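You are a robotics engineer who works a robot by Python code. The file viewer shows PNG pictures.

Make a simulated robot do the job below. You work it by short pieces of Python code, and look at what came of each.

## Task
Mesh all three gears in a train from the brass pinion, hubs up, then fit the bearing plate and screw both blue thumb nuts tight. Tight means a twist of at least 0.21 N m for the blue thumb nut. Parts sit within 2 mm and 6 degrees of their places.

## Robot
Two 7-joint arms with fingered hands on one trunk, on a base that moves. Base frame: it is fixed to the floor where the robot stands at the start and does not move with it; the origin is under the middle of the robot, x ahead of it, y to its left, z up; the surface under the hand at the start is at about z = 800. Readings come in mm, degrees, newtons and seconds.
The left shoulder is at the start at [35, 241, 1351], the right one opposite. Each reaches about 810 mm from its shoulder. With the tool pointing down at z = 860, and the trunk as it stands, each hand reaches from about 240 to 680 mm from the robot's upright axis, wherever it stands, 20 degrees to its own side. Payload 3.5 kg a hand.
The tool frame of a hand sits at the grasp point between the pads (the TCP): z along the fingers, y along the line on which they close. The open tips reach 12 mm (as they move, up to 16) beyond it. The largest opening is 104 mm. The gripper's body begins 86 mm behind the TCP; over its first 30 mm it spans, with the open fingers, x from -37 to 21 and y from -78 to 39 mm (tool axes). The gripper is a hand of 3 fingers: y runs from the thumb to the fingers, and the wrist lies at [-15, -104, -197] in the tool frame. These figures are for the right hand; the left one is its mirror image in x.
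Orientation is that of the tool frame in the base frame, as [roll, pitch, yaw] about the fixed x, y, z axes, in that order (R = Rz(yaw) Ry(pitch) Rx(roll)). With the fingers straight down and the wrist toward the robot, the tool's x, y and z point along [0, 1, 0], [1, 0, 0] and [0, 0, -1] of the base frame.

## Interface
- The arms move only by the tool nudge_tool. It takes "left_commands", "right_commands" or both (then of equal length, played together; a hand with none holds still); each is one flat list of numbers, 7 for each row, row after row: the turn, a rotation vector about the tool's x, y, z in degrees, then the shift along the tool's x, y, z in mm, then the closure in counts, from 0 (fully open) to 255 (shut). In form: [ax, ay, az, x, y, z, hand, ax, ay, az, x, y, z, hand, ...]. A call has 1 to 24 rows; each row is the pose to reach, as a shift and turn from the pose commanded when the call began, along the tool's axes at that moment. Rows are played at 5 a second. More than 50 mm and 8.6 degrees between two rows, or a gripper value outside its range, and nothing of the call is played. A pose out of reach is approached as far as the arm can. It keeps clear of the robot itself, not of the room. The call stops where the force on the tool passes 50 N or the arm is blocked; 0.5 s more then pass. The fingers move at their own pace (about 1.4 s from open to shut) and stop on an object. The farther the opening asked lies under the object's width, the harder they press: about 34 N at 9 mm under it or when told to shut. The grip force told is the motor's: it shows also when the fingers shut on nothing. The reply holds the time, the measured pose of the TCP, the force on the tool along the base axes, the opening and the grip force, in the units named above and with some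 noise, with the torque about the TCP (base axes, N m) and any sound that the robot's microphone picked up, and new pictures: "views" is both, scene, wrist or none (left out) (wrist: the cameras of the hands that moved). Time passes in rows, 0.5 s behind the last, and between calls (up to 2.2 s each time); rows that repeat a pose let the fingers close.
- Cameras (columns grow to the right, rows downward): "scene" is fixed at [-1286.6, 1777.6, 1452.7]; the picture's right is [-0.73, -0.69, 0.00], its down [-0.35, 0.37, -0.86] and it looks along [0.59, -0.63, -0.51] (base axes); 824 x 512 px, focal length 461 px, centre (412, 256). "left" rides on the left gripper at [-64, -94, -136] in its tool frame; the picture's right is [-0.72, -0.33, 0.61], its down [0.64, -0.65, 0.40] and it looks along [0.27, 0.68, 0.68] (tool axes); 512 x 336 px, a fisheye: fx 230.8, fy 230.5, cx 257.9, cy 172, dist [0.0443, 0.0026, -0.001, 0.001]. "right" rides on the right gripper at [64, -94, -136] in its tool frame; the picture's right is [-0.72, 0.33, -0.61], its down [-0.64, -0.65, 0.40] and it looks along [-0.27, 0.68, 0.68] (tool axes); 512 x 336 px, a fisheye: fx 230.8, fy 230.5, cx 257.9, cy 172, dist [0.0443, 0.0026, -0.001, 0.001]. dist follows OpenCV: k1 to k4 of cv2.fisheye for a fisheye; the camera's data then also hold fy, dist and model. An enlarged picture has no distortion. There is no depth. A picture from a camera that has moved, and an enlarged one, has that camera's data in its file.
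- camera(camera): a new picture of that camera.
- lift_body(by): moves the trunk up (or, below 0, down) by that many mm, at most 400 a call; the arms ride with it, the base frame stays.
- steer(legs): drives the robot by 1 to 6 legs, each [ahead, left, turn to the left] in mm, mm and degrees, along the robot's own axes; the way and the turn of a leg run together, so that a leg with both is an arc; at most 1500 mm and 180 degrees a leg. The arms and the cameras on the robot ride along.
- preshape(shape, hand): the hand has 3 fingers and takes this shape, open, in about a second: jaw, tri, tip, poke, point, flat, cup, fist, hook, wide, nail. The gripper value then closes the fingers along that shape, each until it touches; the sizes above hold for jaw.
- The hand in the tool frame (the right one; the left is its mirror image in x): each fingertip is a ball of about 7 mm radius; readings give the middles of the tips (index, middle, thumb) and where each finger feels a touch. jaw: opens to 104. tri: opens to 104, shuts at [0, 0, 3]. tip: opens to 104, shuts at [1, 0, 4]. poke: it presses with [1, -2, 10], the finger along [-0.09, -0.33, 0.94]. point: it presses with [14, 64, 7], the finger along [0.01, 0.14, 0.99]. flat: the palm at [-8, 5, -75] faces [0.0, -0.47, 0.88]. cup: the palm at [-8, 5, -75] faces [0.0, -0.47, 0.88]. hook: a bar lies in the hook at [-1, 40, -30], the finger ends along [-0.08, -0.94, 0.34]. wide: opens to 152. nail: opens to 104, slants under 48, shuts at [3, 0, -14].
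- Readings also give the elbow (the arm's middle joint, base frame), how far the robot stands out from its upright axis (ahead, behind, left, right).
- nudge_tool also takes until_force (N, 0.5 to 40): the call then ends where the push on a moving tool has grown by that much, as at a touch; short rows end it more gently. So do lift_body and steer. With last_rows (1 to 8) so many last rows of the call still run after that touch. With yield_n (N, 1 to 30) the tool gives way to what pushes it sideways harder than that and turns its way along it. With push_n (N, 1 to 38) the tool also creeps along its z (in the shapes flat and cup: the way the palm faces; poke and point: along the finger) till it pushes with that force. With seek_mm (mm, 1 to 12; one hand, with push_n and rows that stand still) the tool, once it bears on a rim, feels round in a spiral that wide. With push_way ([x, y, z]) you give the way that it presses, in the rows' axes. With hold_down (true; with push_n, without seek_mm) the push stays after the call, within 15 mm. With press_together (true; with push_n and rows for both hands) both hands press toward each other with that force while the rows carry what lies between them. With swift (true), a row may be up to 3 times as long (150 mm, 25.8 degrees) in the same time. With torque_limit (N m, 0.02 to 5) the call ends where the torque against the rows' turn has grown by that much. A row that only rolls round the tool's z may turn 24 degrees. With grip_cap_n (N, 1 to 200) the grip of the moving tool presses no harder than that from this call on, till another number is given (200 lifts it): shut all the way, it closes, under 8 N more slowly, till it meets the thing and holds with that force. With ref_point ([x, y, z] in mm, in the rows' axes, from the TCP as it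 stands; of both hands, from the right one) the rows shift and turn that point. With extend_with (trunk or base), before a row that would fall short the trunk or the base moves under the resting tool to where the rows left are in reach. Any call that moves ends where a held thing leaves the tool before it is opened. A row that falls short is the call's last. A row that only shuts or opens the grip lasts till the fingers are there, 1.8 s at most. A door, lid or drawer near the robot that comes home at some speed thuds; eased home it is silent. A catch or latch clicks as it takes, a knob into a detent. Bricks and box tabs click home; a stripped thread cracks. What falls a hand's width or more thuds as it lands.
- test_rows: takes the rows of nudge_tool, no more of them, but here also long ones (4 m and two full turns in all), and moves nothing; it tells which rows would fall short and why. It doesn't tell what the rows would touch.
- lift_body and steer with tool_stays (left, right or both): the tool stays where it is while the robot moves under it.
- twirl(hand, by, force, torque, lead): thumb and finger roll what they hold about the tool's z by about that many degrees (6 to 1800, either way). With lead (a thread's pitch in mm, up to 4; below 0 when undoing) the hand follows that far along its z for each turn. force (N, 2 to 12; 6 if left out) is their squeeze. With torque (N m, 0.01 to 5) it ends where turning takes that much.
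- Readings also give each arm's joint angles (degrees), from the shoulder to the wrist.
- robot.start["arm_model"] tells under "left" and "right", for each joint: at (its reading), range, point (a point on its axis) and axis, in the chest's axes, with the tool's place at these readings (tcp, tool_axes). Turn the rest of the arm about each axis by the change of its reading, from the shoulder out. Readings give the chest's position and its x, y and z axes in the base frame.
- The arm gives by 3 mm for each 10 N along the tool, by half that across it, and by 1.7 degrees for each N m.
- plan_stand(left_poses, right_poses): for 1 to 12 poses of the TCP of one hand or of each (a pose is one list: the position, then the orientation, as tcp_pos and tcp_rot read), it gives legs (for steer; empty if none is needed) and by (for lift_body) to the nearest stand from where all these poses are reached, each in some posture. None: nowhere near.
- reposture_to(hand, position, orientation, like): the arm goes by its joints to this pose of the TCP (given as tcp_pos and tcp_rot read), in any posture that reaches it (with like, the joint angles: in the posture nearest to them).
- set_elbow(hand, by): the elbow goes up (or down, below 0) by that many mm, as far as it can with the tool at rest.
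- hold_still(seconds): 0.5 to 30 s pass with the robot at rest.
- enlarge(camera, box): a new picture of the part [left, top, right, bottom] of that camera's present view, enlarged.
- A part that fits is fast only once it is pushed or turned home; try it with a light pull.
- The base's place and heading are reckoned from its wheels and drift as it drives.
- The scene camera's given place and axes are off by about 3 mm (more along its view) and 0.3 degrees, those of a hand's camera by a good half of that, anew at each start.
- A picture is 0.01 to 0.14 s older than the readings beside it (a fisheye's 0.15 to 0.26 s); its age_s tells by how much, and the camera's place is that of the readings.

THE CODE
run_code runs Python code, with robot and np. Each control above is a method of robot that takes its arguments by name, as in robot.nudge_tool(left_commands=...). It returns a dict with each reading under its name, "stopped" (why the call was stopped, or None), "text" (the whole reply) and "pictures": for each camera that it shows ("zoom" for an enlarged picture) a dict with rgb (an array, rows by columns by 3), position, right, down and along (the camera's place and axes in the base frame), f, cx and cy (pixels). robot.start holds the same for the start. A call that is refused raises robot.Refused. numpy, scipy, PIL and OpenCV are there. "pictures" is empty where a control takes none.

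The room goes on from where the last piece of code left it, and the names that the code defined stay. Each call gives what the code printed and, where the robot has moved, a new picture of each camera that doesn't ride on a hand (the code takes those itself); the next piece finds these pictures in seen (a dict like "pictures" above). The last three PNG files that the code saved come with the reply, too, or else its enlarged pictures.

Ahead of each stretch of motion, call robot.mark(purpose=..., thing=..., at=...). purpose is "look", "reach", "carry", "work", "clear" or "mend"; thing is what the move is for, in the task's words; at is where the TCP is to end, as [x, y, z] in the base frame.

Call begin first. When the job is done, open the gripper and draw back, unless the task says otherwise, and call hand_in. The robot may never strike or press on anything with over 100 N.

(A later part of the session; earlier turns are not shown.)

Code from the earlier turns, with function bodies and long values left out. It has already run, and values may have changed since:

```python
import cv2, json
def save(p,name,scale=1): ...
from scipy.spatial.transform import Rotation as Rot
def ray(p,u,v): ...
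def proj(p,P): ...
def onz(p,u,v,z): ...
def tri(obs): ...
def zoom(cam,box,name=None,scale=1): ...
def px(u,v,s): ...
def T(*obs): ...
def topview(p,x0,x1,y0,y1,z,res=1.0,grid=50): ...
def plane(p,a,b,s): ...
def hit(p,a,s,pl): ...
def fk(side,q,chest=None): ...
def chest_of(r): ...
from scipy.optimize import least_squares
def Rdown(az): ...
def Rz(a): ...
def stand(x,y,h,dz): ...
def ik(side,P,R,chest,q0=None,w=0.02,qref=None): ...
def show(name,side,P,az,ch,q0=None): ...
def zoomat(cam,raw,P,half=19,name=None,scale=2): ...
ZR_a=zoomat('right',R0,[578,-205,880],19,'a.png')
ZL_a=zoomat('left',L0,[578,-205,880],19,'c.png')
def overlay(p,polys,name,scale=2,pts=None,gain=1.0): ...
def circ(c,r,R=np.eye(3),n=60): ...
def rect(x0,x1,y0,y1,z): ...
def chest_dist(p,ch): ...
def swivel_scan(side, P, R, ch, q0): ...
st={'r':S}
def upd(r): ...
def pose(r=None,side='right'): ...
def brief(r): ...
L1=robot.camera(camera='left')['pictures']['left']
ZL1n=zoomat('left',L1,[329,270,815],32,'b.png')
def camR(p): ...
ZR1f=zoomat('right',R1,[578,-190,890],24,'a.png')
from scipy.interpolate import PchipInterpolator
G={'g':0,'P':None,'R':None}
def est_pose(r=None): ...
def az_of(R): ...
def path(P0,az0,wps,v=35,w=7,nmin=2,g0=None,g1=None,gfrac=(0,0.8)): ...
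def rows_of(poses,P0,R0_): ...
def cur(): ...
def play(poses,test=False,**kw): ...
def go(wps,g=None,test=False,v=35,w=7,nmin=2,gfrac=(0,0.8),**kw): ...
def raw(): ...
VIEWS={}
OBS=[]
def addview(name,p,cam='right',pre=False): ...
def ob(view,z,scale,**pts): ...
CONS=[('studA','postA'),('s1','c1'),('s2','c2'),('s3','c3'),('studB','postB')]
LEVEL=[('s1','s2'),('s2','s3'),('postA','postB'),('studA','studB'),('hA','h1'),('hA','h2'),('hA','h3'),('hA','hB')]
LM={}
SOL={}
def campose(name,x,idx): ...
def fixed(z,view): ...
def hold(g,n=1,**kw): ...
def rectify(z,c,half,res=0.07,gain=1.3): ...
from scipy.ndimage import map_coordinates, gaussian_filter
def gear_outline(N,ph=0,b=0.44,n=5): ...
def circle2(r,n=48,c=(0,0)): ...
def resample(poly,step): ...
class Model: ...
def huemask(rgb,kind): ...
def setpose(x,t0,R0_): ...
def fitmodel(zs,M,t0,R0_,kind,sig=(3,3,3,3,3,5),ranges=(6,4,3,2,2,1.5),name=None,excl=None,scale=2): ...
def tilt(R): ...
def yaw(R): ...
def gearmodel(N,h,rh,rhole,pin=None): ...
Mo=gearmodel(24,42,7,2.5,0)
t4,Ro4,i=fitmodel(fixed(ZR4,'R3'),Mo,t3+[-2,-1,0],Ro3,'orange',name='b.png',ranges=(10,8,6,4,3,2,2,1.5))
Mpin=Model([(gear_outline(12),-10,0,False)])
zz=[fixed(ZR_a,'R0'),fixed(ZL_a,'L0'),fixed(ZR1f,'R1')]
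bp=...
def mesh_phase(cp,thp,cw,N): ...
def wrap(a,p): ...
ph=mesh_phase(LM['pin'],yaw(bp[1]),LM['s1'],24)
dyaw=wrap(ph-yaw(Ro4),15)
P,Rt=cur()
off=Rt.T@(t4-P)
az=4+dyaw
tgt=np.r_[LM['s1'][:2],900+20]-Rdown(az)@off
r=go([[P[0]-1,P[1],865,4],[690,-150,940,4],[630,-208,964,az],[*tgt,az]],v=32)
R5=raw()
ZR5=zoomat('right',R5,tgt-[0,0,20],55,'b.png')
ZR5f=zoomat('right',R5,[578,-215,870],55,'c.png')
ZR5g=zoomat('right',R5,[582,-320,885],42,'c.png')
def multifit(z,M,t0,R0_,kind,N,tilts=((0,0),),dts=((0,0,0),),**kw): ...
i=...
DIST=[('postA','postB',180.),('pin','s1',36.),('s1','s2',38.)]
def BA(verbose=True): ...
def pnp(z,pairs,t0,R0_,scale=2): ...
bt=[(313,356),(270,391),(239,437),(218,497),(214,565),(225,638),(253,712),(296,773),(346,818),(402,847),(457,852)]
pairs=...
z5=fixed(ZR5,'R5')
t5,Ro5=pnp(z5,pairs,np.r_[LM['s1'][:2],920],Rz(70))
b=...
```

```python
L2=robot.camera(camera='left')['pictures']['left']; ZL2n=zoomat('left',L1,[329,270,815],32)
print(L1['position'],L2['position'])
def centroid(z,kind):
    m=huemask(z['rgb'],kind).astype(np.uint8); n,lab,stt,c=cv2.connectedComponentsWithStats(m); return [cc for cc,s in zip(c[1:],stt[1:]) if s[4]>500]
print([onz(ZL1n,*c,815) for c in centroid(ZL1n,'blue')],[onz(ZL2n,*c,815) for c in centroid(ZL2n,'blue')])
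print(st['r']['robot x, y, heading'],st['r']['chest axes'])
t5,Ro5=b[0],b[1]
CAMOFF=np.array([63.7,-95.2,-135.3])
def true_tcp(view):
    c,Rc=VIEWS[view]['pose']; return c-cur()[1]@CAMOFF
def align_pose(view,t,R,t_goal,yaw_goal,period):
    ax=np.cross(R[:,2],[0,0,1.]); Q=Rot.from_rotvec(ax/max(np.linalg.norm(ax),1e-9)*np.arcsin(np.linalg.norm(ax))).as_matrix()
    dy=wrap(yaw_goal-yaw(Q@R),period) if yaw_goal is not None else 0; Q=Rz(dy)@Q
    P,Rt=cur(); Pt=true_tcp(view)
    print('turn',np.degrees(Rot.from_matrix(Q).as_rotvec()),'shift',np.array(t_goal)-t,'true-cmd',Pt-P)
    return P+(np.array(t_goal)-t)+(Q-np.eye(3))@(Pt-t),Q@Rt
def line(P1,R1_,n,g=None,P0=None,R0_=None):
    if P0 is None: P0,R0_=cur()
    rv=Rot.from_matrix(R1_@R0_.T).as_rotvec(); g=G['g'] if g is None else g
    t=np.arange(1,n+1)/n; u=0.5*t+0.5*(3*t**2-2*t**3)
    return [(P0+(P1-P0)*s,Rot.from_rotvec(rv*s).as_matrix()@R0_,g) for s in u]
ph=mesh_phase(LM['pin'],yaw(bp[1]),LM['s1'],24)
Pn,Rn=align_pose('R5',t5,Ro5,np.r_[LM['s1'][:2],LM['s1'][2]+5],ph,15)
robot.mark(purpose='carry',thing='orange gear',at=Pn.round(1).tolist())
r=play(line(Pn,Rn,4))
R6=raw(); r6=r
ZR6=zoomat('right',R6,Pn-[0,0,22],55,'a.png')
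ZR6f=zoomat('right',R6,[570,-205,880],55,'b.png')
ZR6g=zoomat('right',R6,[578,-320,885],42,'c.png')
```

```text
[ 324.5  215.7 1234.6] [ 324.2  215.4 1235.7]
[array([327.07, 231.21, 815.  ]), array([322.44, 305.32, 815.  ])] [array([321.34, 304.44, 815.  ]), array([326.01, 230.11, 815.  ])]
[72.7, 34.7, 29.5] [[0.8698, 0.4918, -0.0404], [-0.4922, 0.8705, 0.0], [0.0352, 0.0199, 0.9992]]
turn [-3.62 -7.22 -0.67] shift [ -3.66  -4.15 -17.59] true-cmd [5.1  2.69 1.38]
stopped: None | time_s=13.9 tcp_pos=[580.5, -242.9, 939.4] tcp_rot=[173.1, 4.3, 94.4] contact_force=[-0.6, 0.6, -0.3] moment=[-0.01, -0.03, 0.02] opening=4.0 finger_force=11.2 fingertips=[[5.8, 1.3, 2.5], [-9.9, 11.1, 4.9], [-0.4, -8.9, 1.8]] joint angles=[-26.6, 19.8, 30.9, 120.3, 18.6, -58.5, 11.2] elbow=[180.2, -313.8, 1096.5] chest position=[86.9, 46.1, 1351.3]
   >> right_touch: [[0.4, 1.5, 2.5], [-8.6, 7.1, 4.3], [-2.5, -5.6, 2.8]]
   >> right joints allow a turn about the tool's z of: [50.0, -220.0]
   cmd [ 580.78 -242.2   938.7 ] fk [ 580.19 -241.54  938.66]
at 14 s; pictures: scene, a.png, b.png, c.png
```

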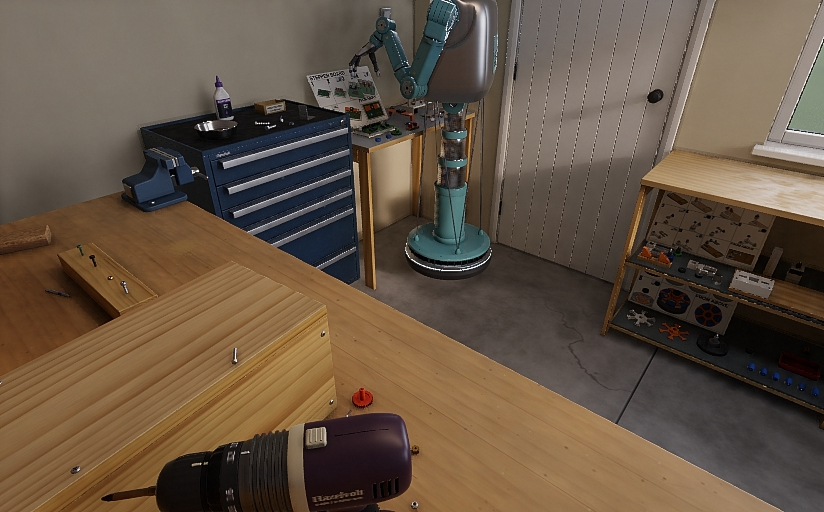

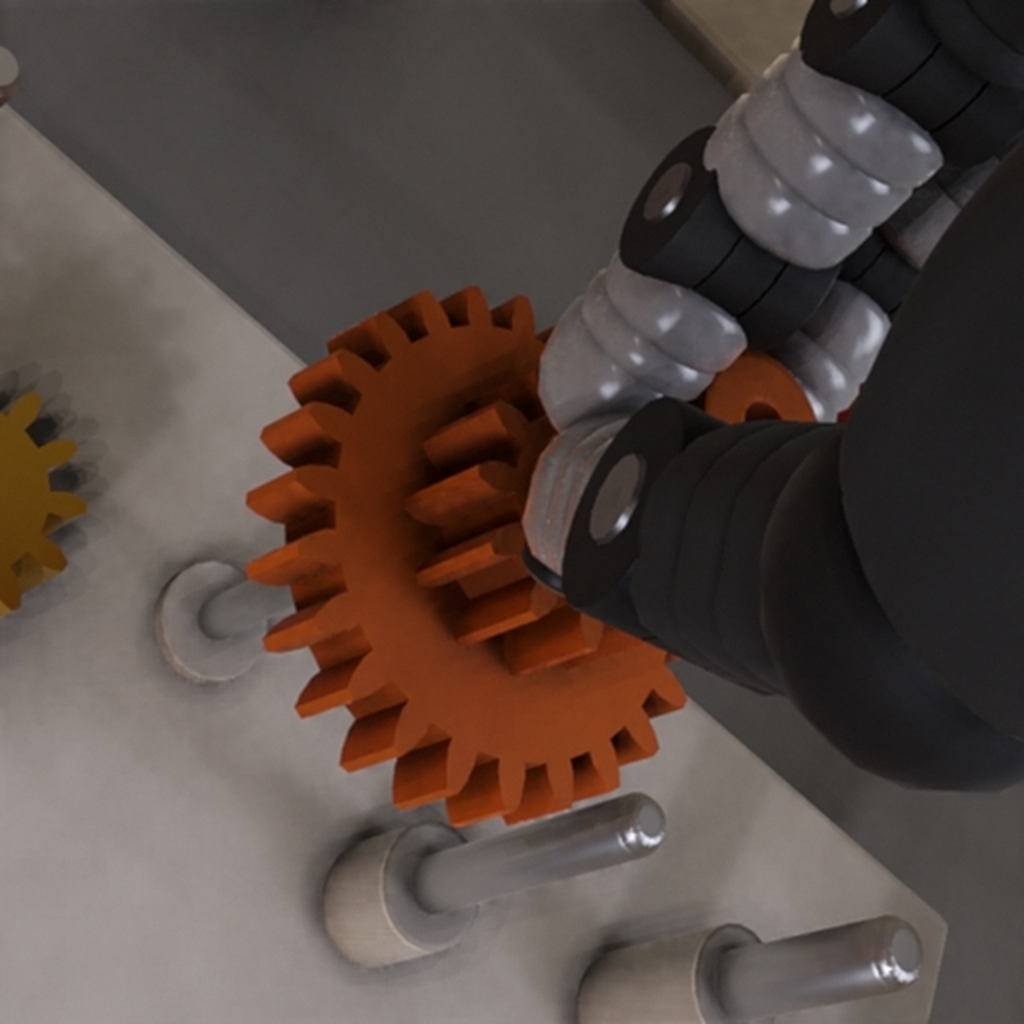

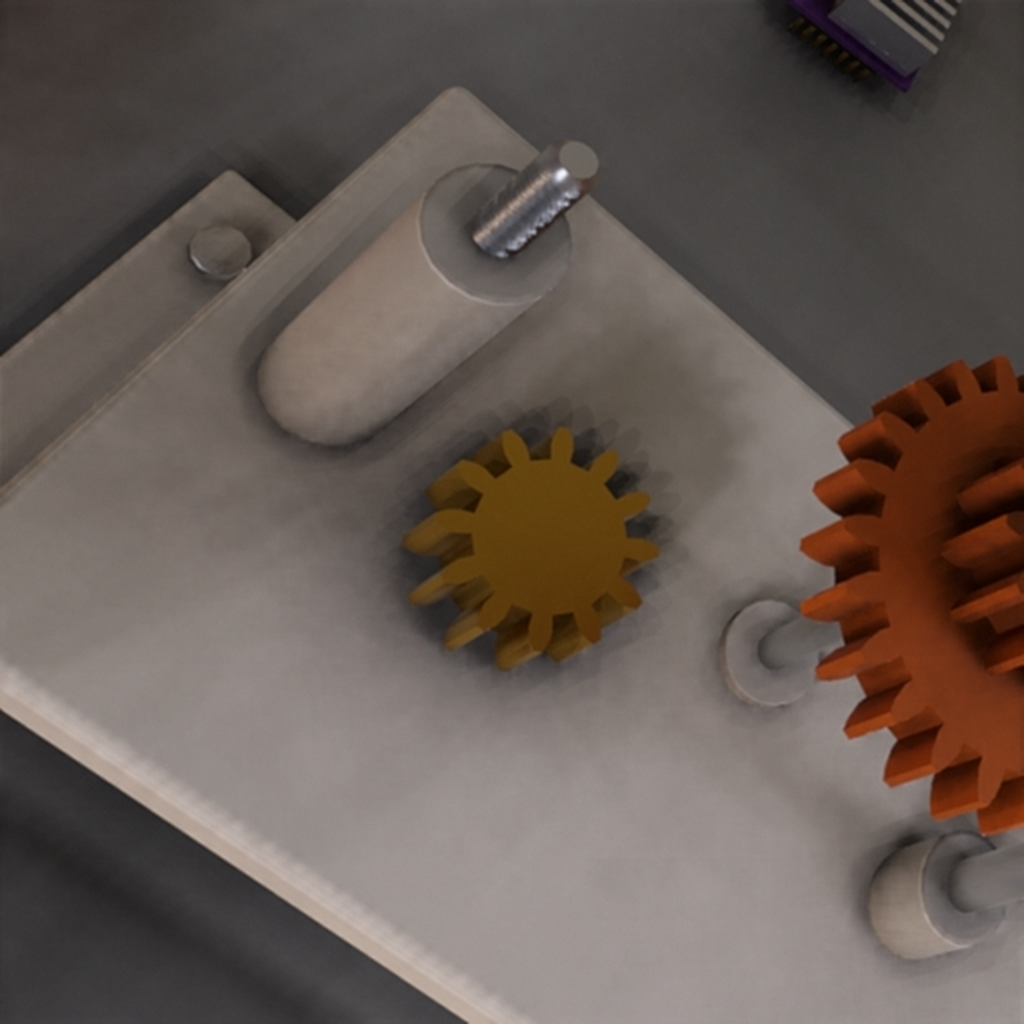

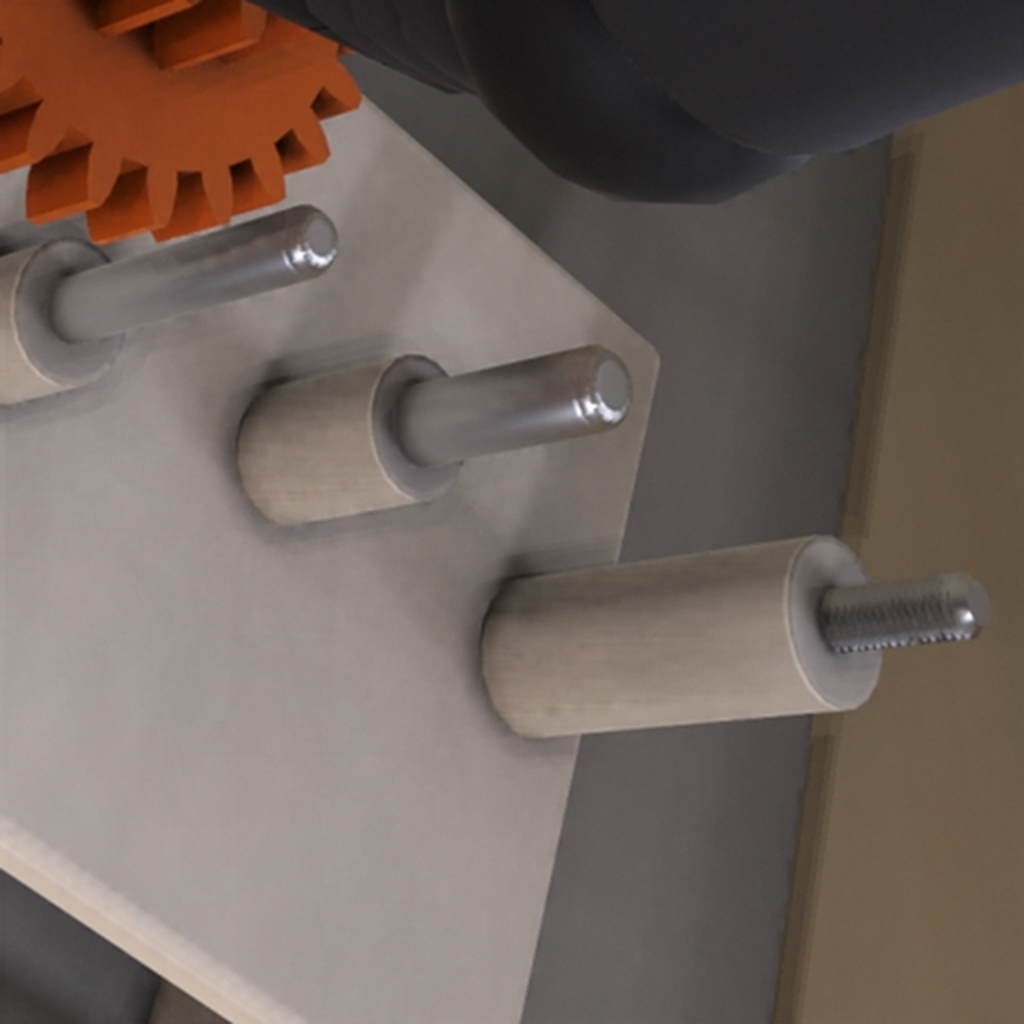

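```python
addview('R6',R6); ob('R6',ZR6f,2,studA=(578,160),postA=(496,234),pin=(549,538),c1=(775,652)); ob('R6',ZR6,2,s2=(650,821),c2=(432,886)); ob('R6',ZR6g,2,s3=(613,384),c3=(418,428),postB=(835,623),studB=(978,606))
BA(False); print(SOL['vR5'],SOL['vR6'])
def carry_est(t,R,va,vb):
    ca,Ra=VIEWS[va]['pose']; cb,Rb=VIEWS[vb]['pose']; Q=Rb@Ra.T; return cb+Q@(t-ca),Q@R
b5=fitmodel(fixed(ZR5,'R5'),Mo,t5,Ro5,'orange',sig=(8,8,8,10,10,10))
te,Re=carry_est(b5[0],b5[1],'R5','R6'); print(te,tilt(Re),yaw(Re))
t6,Ro6,i=multifit(fixed(ZR6,'R6'),Mo,te,Re,'orange',48,dts=((0,0,0),(-1,0,0),(0,1,0),(0,-1,0)),name='a.png'); print(t6,tilt(Ro6),yaw(Ro6),i, 's1',LM['s1'])
bp=fitmodel([fixed(ZR5f,'R5'),fixed(ZR6f,'R6')],Mpin,LM['pin'],bp[1],'brass',sig=(.5,.5,.5,.1,.1,3),ranges=(3,2,1.5)); print(bp[0],yaw(bp[1]),LM['pin'])
print(mesh_phase(LM['pin'],yaw(bp[1]),LM['s1'],24))
```

```text
[ 5.3   3.41 -0.03 -0.02 -0.22 -0.12] [ 0.18 -0.02  0.19  0.02  0.14  0.18]
[ 579.76 -247.19  902.26] [ 0.58 -0.04] 82.93591179136033
[ 579.63 -246.37  901.7 ] [ 0.41 -1.35] 89.25543416541788 {'n': 402, 'med': 0.23479341054915331, 'score': 331.34296497790046} s1 [ 585.35 -243.86  899.46]
[ 572.54 -210.17  860.97] 3.138714223185357 [ 572.27 -210.27  860.75]
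7.845330373299674
at 14 s; pictures: a.png
```

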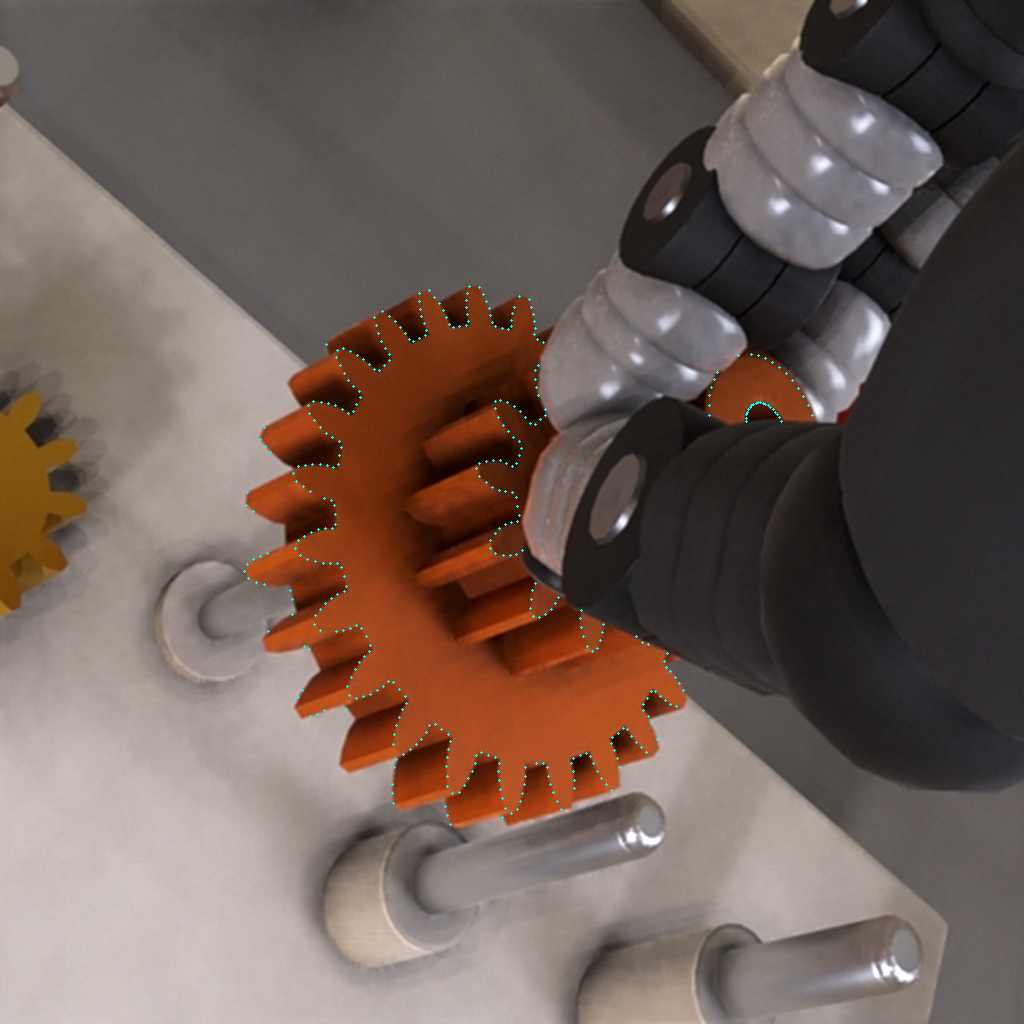

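```python
Vr=dict(VIEWS)
def fitcircle(zs,c,rs):
    out=[]
    for r_ in rs:
        M=Model([(circle2(r_),-1,0,False)],step=0.5); b=fitmodel(zs,M,c,np.eye(3),'any',sig=(.5,.5,.5,.01,.01,.01),ranges=(2,1.5)); out.append((round(b[2]['score']/len(M.P),2),r_,(b[0]-c).round(2).tolist()))
    return sorted(out)[::-1][:2]
zA=[fixed(ZR5f,'R5'),fixed(ZR6f,'R6')]; zB=[fixed(ZR5g,'R5'),fixed(ZR6g,'R6')]
print(fitcircle(zA,LM['postA'],np.arange(6.5,9,.25)),fitcircle(zB,LM['postB'],np.arange(6.5,9,.25)))
print(fitcircle(zA,LM['c1'],np.arange(5.5,8,.25)),fitcircle(zB,LM['c2'],np.arange(5.5,8,.25)),fitcircle(zB,LM['c3'],np.arange(5.5,8,.25)))
print(fitcircle(zA,LM['studA'],np.arange(1.2,2.6,.1)),fitcircle(zB,LM['s2'],np.arange(1.2,2.8,.1)),fitcircle(zB,LM['s3'],np.arange(1.5,3.5,.1)))
for z_,a in [(zA[1],(457,86)),(zB[1],(661,356)),(zA[1],(0,500)),(zA[1],(850,423)),(zA[1],(0,665)),(zB[1],(0,822)),(zB[1],(525,1020))]: print(onz(z_,*px(*a,2),850.5))
```

```text
[(1.26, np.float64(8.0), [0.11, 0.06, 0.22]), (1.13, np.float64(7.75), [-0.42, 0.15, 1.02])] [(1.29, np.float64(7.75), [-0.16, 0.23, 0.29]), (1.27, np.float64(8.0), [0.2, -0.04, -0.01])]
[(1.34, np.float64(7.0), [0.09, -0.03, -0.09]), (1.23, np.float64(6.75), [-0.28, 0.25, 0.51])] [(1.1, np.float64(7.0), [0.3, -0.15, -0.01]), (1.09, np.float64(6.5), [-0.04, 0.18, -0.01])] [(1.25, np.float64(7.0), [0.31, -0.28, -0.06]), (1.08, np.float64(6.75), [0.07, 0.22, 0.35])]
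numpy/_core/fromnumeric.py:3860: RuntimeWarning: Mean of empty slice.
  return _methods._mean(a, axis=axis, dtype=dtype,
numpy/_core/_methods.py:144: RuntimeWarning: invalid value encountered in scalar divide
  ret = ret.dtype.type(ret / rcount)
[(1.83, np.float64(2.000000000000001), [-0.17, 0.03, 0.25]), (1.62, np.float64(1.9000000000000006), [-0.14, 0.03, 0.25])] [(1.5, np.float64(1.5000000000000002), [0.15, -0.13, -0.25]), (1.45, np.float64(1.6000000000000003), [0.09, -0.08, -0.11])] [(1.54, np.float64(2.2000000000000006), [0.11, -0.17, -0.33]), (1.42, np.float64(2.3000000000000007), [0.08, -0.16, -0.3])]
[ 616.99 -162.61  850.5 ]
[ 628.73 -367.4   850.5 ]
[ 542.58 -166.9   850.5 ]
[ 621.54 -234.4   850.5 ]
[ 531.09 -179.    850.5 ]
[ 537.82 -302.83  850.5 ]
[ 553.8  -372.06  850.5 ]
at 14 s; pictures: none, as the robot has not moved
```

```python
_hue=huemask
def huemask(rgb,kind):
    if kind=='frame':
        bad=_hue(rgb,'orange')&~_hue(rgb,'brass')|_hue(rgb,'red')&~_hue(rgb,'brass')|_hue(rgb,'green')|_hue(rgb,'blue')|(gaussian_filter(rgb.max(2).astype(float),2)<42)&~_hue(rgb,'brass')
        return ~(cv2.dilate(bad.astype(np.uint8),np.ones((9,9),np.uint8))>0)
    return _hue(rgb,kind)
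PIN={'c':bp[0].copy(),'th':yaw(bp[1])}
def framemodel(c,parts):
    pr=[]; rad=dict(postA=8,postB=8,c1=7,c2=7,c3=7,studA=2.0,studB=2.0,s2=1.55,s3=2.25,s1=1.1)
    for k in parts:
        if k=='pin': q=PIN['c']-c; pr.append((gear_outline(12,PIN['th'])+q[:2],q[2]-10,q[2],False))
        else: q=LM[k]-c; pr.append((circle2(rad[k],24 if rad[k]<3 else 48,q[:2]),q[2]-(1 if k[0]=='s' else 1),q[2],False))
    return Model(pr,step=0.5)
def mounted(z):
    m=SOL['mright']; Rc=camR(z); c=np.array(z['position'])+Rc@m[:3]; Rc=Rc@Rot.from_rotvec(np.radians(m[3:])).as_matrix(); return c,Rc
def register(view,zs,parts,name='reg.png',shift=(0,0,0)):
    c,Rc=mounted(zs[0]); c=c+np.array(shift); VIEWS2[view]=dict(pose=(c,Rc)); M=framemodel(c,parts); zf=[fixed(z,view) for z in zs]
    cands=[fitmodel(zf,M,c+np.array(d),np.eye(3),'frame',sig=(3,3,3,.3,.3,.3),ranges=(8,6,4,3,2)) for d in [(0,0,0),(1.2,0,0),(-1.2,0,0),(0,1.2,0),(0,-1.2,0)]]
    b=max(cands,key=lambda b:b[2]['score'])
    b=fitmodel(zf,M,b[0],b[1],'frame',sig=(5,5,5,.3,.3,.3),ranges=(2,1.5,1.5),name=name,scale=1 if len(zs)>2 else 2)
    t,R=b[0],b[1]; c2=R.T@(c-t)+c; VIEWS2[view]['pose']=(c2,R.T@Rc)
    print('view',view,'shift',c2-c,'rot',np.degrees(Rot.from_matrix(R.T).as_rotvec()),b[2])
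VIEWS2={}
def vpose(v): return (VIEWS2[v] if v in VIEWS2 else VIEWS[v])['pose']
def fixed(z,view):
    c,Rc=vpose(view); q=dict(z); q.update(position=c,right=Rc[:,0],down=Rc[:,1],along=Rc[:,2]); return q
def true_tcp(view): return vpose(view)[0]-cur()[1]@CAMOFF
def carry_est(t,R,va,vb):
    ca,Ra=vpose(va); cb,Rb=vpose(vb); Q=Rb@Ra.T; return cb+Q@(t-ca),Q@R
ALL=['pin','postA','postB','studA','studB','c1','c2','c3','s2','s3']
register('t6',[ZR6f,ZR6g],ALL); print(vpose('t6')[0],vpose('R6')[0])
def settle(s=0.5):
    r=upd(robot.hold_still(seconds=s)); brief(r); return r
def line(P1,R1_,n,g=None,P0=None,R0_=None):
    if P0 is None: P0,R0_=cur()
    rv=Rot.from_matrix(R1_@R0_.T).as_rotvec(); g=G['g'] if g is None else g
    t=np.arange(1,n+1)/n; u=3*t**2-2*t**3
    return [(P0+(P1-P0)*s,Rot.from_rotvec(rv*s).as_matrix()@R0_,g) for s in u]
Pn,Rn=align_pose('R6',t6,Ro6,np.r_[LM['s1'][:2],LM['s1'][2]+4.5],7.85,15)
robot.mark(purpose='carry',thing='orange gear',at=Pn.round(1).tolist())
ps=line(Pn,Rn,3); r=play(ps+ps[-1:])
R7=raw(); ZR7=zoomat('right',R7,Pn-[0,0,22],55); ZR7f=zoomat('right',R7,[570,-205,880],55); ZR7g=zoomat('right',R7,[578,-320,885],42)
register('R7',[ZR7f,ZR7g],ALL)
te,Re=carry_est(t6,Ro6,'R6','R7'); print(te,tilt(Re),yaw(Re))
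t7,Ro7,i=multifit(fixed(ZR7,'R7'),Mo,te,Re,'orange',36,dts=((0,0,0),(-1,0,0),(0,1,0),(0,-1,0)),name='a.png'); print(t7,tilt(Ro7),yaw(Ro7),i, 's1',LM['s1'])
```

```text
view t6 shift [-0.32  0.09 -0.22] rot [ 0.02 -0.01  0.13] {'n': 861, 'med': 0.26439260724383307, 'score': 581.4316934656913}
[ 465.07 -179.25 1056.46] [ 465.57 -179.36 1056.87]
turn [-1.37 -0.33 -6.41] shift [5.72 2.51 2.26] true-cmd [ 0.97 -0.72  0.31]
stopped: None | time_s=15.0 tcp_pos=[586.0, -238.5, 941.2] tcp_rot=[172.6, 5.7, 88.0] contact_force=[0.1, 0.7, -0.4] moment=[-0.01, 0.02, 0.03] opening=4.0 finger_force=11.1 fingertips=[[5.8, 1.3, 2.5], [-9.9, 11.1, 4.9], [-0.4, -8.9, 1.8]] joint angles=[-22.3, 16.0, 29.2, 121.2, 8.7, -62.8, 15.7] elbow=[186.8, -285.0, 1080.6] chest position=[86.8, 46.1, 1351.3]
   >> right_touch: [[0.6, 1.1, 2.5], [-7.5, 6.9, 3.9], [-1.7, -5.2, 3.4]]
   >> right joints allow a turn about the tool's z of: [40.0, -230.0]
   cmd [ 586.7  -239.04  940.89] fk [ 585.87 -237.88  940.6 ]
view R7 shift [-0.35 -1.04  0.11] rot [0.15 0.07 0.02] {'n': 796, 'med': 0.2698239462846934, 'score': 527.3873555761713}
[ 584.66 -244.11  903.83] [-0.33  0.04] 82.8607380441171
[ 584.59 -243.98  903.93] [-0.42 -0.17] 82.90177121237352 {'n': 390, 'med': 0.2360864531470861, 'score': 326.4401206221952} s1 [ 585.35 -243.86  899.46]
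at 15 s; pictures: scene, a.png
```

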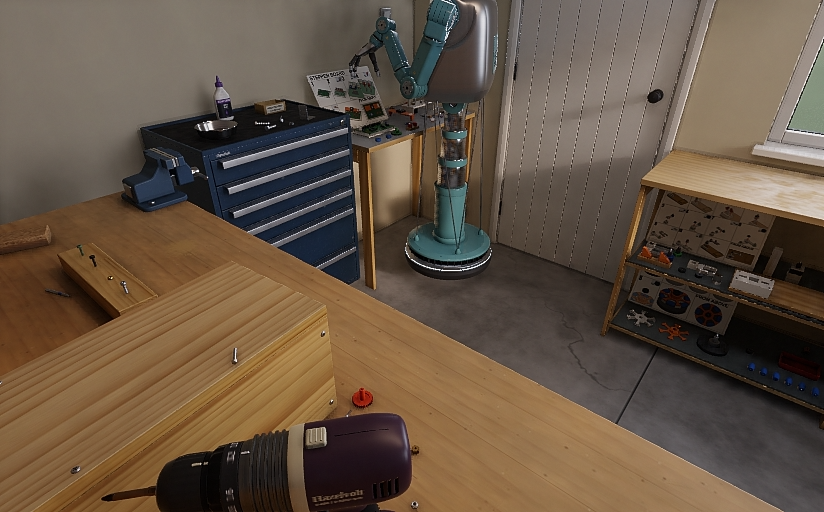

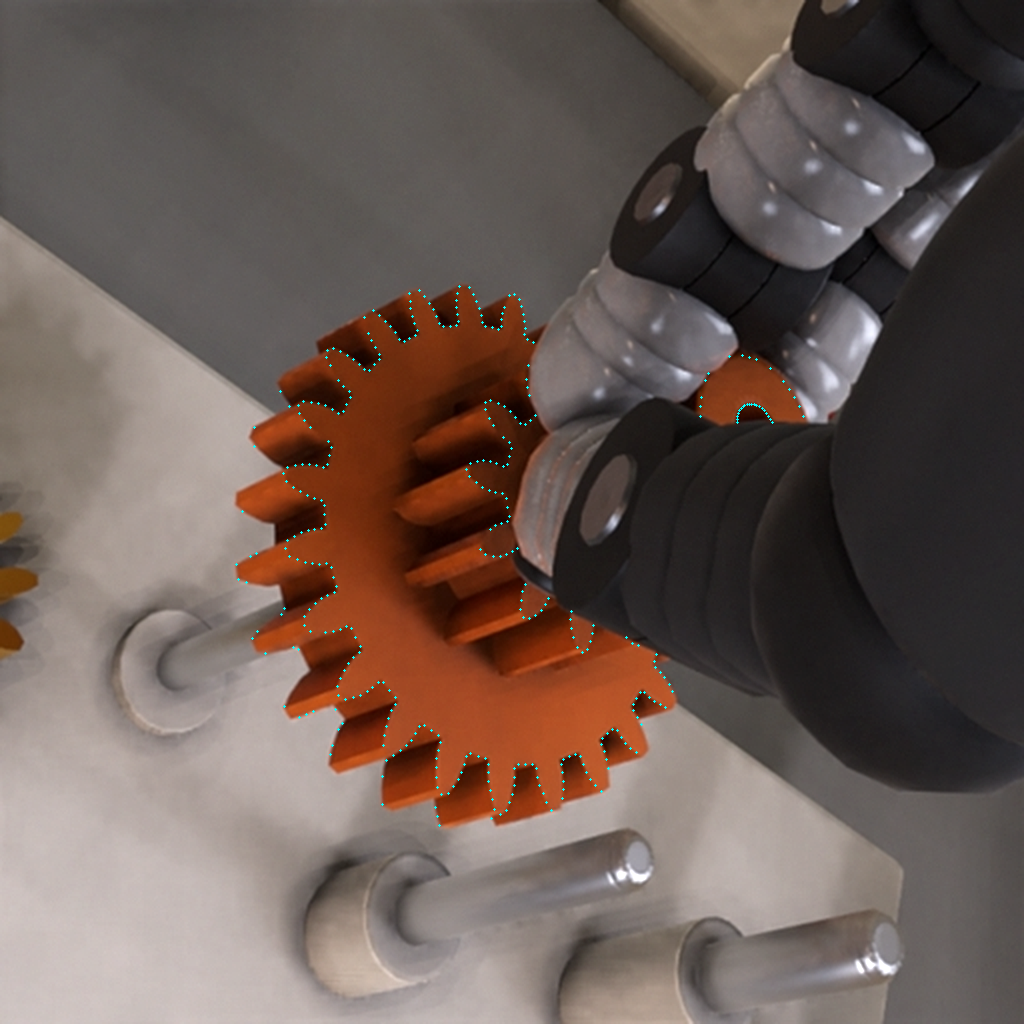

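```python
Pn,Rn=align_pose('R7',t7,Ro7,np.r_[LM['s1'][:2]-[0.2,0],t7[2]],7.85,15)
def descend(Pn,Rn,steps,**kw):
    zs=np.cumsum(steps); return play([(Pn-[0,0,z],Rn,G['g']) for z in zs],**kw)
steps=[1.5,1.5,1.5,1.5,1.5,2,3,4.5,5,5,5,4.5,3,2,1.5,1.5,2,2,1.5,1.0,0.5]; print(sum(steps))
robot.mark(purpose='carry',thing='orange gear',at=(Pn-[0,0,sum(steps)]).round(1).tolist())
r=descend(Pn,Rn,steps,until_force=4)
def shots(c,fa=[570,-205,880],fb=[578,-320,885],name='a.png'):
    R_=raw(); return R_,zoomat('right',R_,c,55,name),zoomat('right',R_,fa,55),zoomat('right',R_,fb,42)
R8,ZR8,ZR8f,ZR8g=shots(cur()[0]-[0,0,22])
```

```text
turn [-0.17  0.43 -0.05] shift [0.55 0.13 0.  ] true-cmd [-0.6  -0.9  -0.49]
51.5
stopped: None | time_s=19.5 tcp_pos=[586.8, -239.1, 889.7] tcp_rot=[173.3, 5.7, 88.1] contact_force=[0.1, -0.3, -0.6] moment=[0.0, -0.01, -0.01] opening=4.0 finger_force=10.8 fingertips=[[5.8, 1.3, 2.5], [-9.9, 11.1, 4.9], [-0.4, -8.9, 1.8]] joint angles=[-21.3, 13.9, 26.8, 111.8, 6.1, -53.9, 15.1] elbow=[185.8, -277.5, 1075.6] chest position=[86.9, 46.2, 1351.3]
   >> right_touch: [[1.0, 0.6, 2.1], [-7.6, 6.7, 3.7], [-1.6, -5.1, 3.3]]
   >> right joints allow a turn about the tool's z of: [30.0, -230.0]
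   cmd [ 587.53 -238.81  889.36] fk [ 586.98 -238.49  889.07]
at 20 s; pictures: scene, a.png
```

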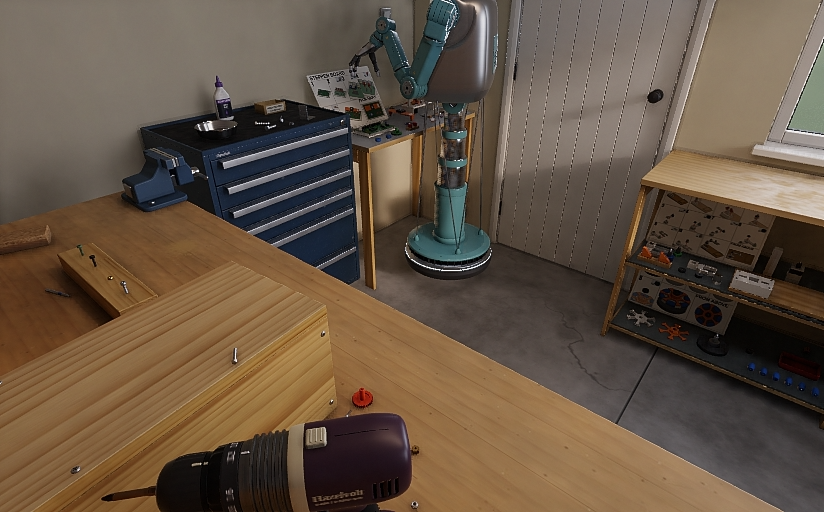

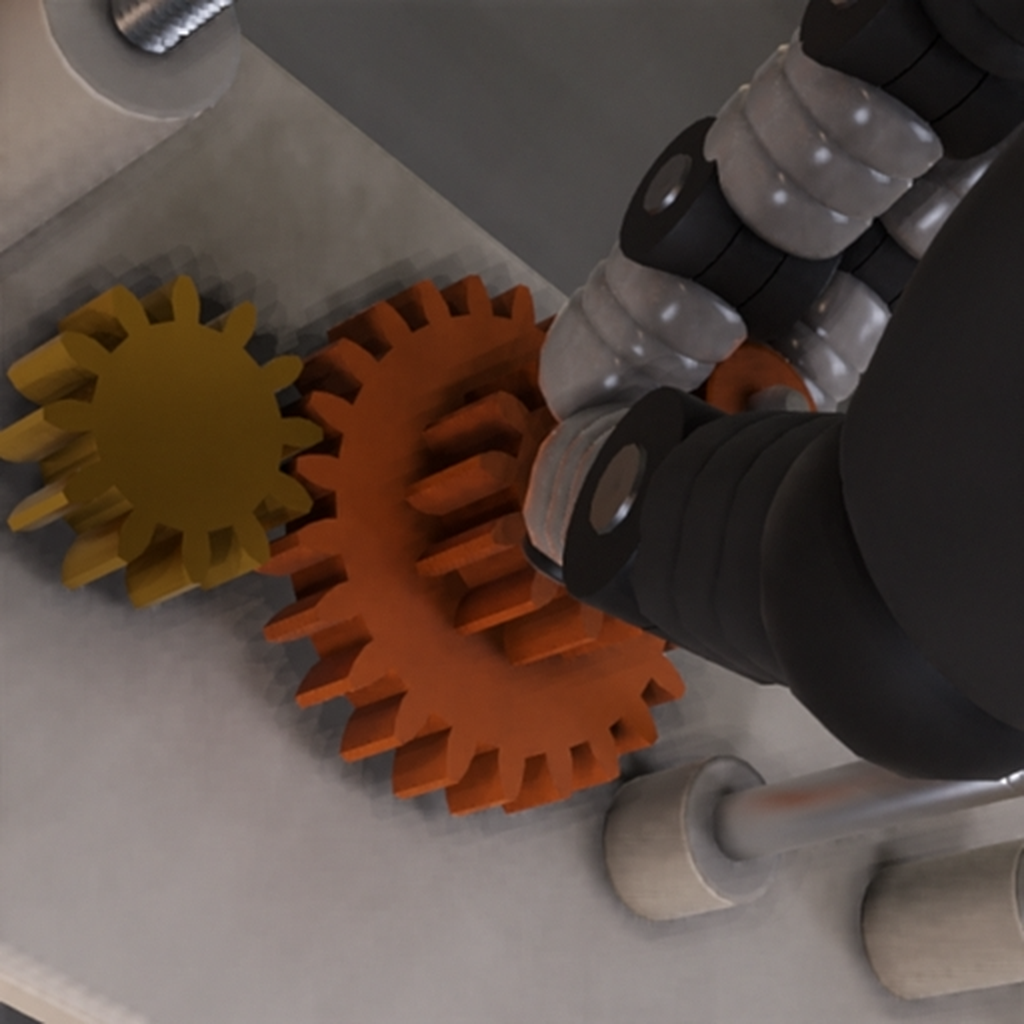

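```python
register('R8',[ZR8f,ZR8g],['pin','postA','postB','studA','studB','c2','c3'])
te,Re=carry_est(t7,Ro7,'R7','R8')
t8,Ro8,i=fitmodel(fixed(ZR8,'R8'),Mo,te,Re,'orange',sig=(8,8,8,10,10,10)); print(t8,tilt(Ro8),yaw(Ro8),i, 'c1',LM['c1'])
def path(P0,az0,wps,v=35,w=7,nmin=2,g0=None,g1=None,gfrac=(0,0.8),R0_=None,tfrac=(0.1,0.7)):
    pts=np.array([np.r_[P0,az0]]+[np.array(x,float) for x in wps])
    seg=np.maximum(np.linalg.norm(np.diff(pts[:,:3],axis=0),axis=1)/v,np.abs(np.diff(pts[:,3]))/w)+1e-6
    s=np.r_[0,np.cumsum(seg)]
    f=PchipInterpolator(s,pts,axis=0) if len(pts)>2 else (lambda t:pts[0]+np.outer(t/s[-1],pts[1]-pts[0]))
    # speed profile: two rows to start, four to come to rest
    n=max(nmin,int(np.ceil(s[-1]))+3); k=np.arange(n)
    sp=np.minimum(np.minimum((k+1)/2.5,((n-k)/4.2)**1.9),1); u=np.cumsum(sp)/sp.sum(); t=(k+1)/n
    X=f(u*s[-1]); g0=G['g'] if g0 is None else g0; g1=g0 if g1 is None else g1
    gs=g0+(g1-g0)*np.clip((t-gfrac[0])/(gfrac[1]-gfrac[0]),0,1)
    rv=np.zeros(3) if R0_ is None else Rot.from_matrix(Rdown(az0).T@R0_).as_rotvec()
    ts=1-np.clip((u-tfrac[0])/(tfrac[1]-tfrac[0]),0,1)
    return [(x[:3],Rdown(x[3])@Rot.from_rotvec(rv*a).as_matrix(),g) for x,g,a in zip(X,gs,ts)]
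def go(wps,g=None,test=False,v=35,w=7,nmin=2,gfrac=(0,0.8),tfrac=(0.1,0.7),**kw):
    P0,R0_=cur(); a0=az_of(R0_)
    a0+=360*np.round((wps[0][3]-a0)/360) if abs(wps[0][3]-a0)>185 else 0
    ps=path(P0,a0,wps,v,w,nmin,g1=g,gfrac=gfrac,R0_=R0_,tfrac=tfrac); print('rows',len(ps))
    return play(ps,test,**kw)
P,Rt=cur()
robot.mark(purpose='clear',thing='orange gear',at=(P+[0,0,40]).round(1).tolist())
r=hold(180)
r=play([(P+[0,0,z],Rt,180) for z in (6,20,40)])
hov=LM['green']+Rdown(55)@np.array([1,0,0])+[0,0,32]
wp=[[545,-150,942,8],[420,70,915,42],[*hov,55]]
go(wp,test=True,v=40)
R9,ZR9,ZR9f,ZR9g=shots([585,-244,875])
```

```text
view R8 shift [-1.63 -1.39 -0.69] rot [-0.05 -0.36 -0.08] {'n': 561, 'med': 0.24872526463211364, 'score': 375.4188877116709}
[ 585.88 -244.33  853.01] [-0.3  -0.11] 82.74581136954166 {'n': 387, 'med': 0.22533795050921832, 'score': 306.3859509588585} c1 [ 585.42 -243.87  852.02]
stopped: None | time_s=21.0 tcp_pos=[586.8, -239.3, 889.9] tcp_rot=[173.3, 5.7, 88.1] contact_force=[0.5, -0.6, 0.2] moment=[0.0, 0.03, -0.02] opening=33.5 finger_force=0.1 fingertips=[[5.6, 21.6, 4.0], [-9.8, 23.3, 3.3], [-0.3, -24.4, 1.2]] joint angles=[-21.3, 13.9, 26.8, 111.8, 6.1, -53.9, 15.1] elbow=[185.8, -277.5, 1075.6] chest position=[86.9, 46.1, 1351.3]
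   >> left_mean force: [0.23, -0.04, -0.16]
   >> right_mean force: [-0.04, 0.52, -0.27]
   >> right joints allow a turn about the tool's z of: [30.0, -230.0]
   cmd [ 587.53 -238.81  889.36] fk [ 586.98 -238.59  889.1 ]
stopped: None | time_s=22.0 tcp_pos=[586.6, -238.1, 930.5] tcp_rot=[173.3, 5.7, 88.1] contact_force=[0.2, 0.1, -0.1] moment=[-0.01, 0.0, 0.0] opening=33.2 finger_force=0.0 fingertips=[[5.6, 21.6, 4.0], [-9.8, 23.3, 3.3], [-0.3, -24.4, 1.2]] joint angles=[-21.7, 15.7, 28.7, 119.1, 8.4, -61.7, 15.3] elbow=[190.3, -281.9, 1078.5] chest position=[86.9, 46.1, 1351.3]
   >> right joints allow a turn about the tool's z of: [40.0, -230.0]
   cmd [ 587.53 -238.81  929.36] fk [ 587.12 -238.03  929.79]
rows 15
every row is in reach
right fingertips at the last pose, as now bent (base frame): [[353.0, 176.0, 860.0], [366.0, 167.0, 861.0], [332.0, 135.0, 862.0]]
at 22 s; pictures: scene, a.png
```

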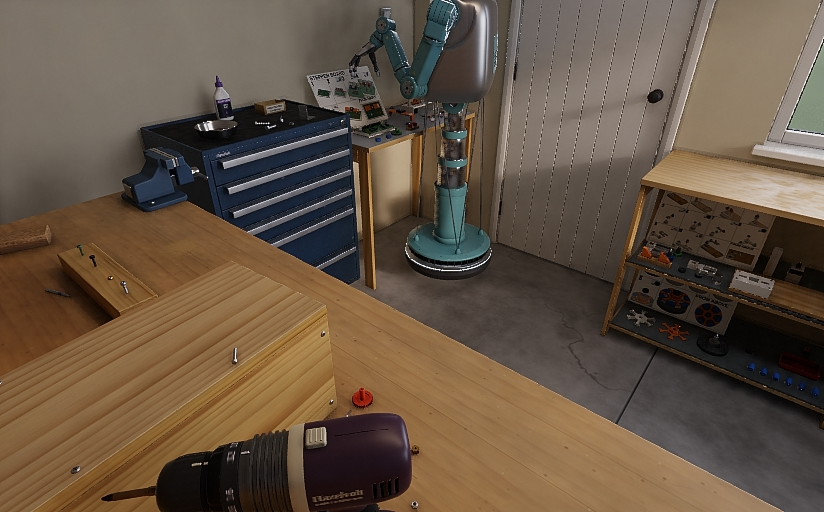

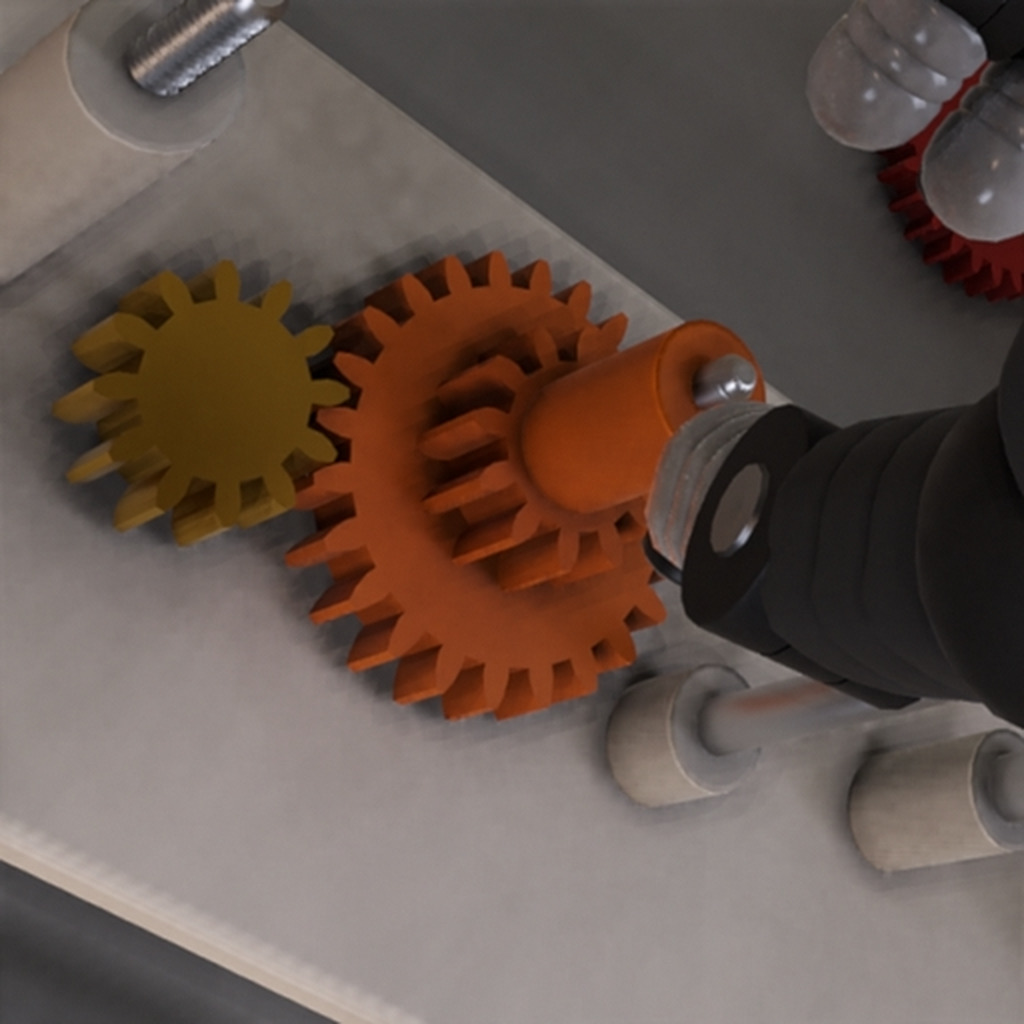

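```python
register('R9',[ZR9f,ZR9g],['pin','postA','postB','studA','studB','c2','c3'],shift=(0,0,-8))
t9,Ro9,i=fitmodel(fixed(ZR9,'R9'),Mo,LM['c1'],Rz(82.8),'orange',sig=(8,8,8,10,10,10)); print(t9,tilt(Ro9),yaw(Ro9),i, 'c1',LM['c1'])
robot.mark(purpose='reach',thing='green gear',at=hov.round(1).tolist())
r=go(wp,v=40)
R10=raw(); save(R10,'a.png',2); ZR10=zoomat('right',R10,LM['green']-[0,0,15],50,'b.png')
L10=robot.camera(camera='left')['pictures']['left']; ZL10=zoomat('left',L10,LM['green']+[0,0,15],35,'c.png')
```

```text
view R9 shift [-1.57  0.45 -1.16] rot [-0.14 -0.42 -0.2 ] {'n': 599, 'med': 0.2684367984876645, 'score': 409.94788393242015}
[ 585.94 -244.37  851.27] [-0.19 -0.25] 80.64006234298645 {'n': 502, 'med': 0.18563798777994583, 'score': 417.54285221887585} c1 [ 585.42 -243.87  852.02]
rows 15
stopped: None | time_s=25.3 tcp_pos=[346.0, 154.1, 862.8] tcp_rot=[-179.9, 0.3, 144.9] contact_force=[-0.6, -0.2, -0.8] moment=[0.0, 0.0, -0.04] opening=33.2 finger_force=0.1 fingertips=[[5.6, 21.6, 4.0], [-9.8, 23.3, 3.3], [-0.3, -24.4, 1.2]] joint angles=[-7.6, 11.9, -42.5, 112.9, -10.8, -62.9, 20.9] elbow=[217.7, -207.0, 1052.9] chest position=[87.1, 46.0, 1351.6]
   >> right joints allow a turn about the tool's z of: [20.0, -250.0]
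   cmd [345.16 154.48 863.57] fk [345.89 154.68 862.97]
at 25 s; pictures: scene, a.png, b.png, c.png
```

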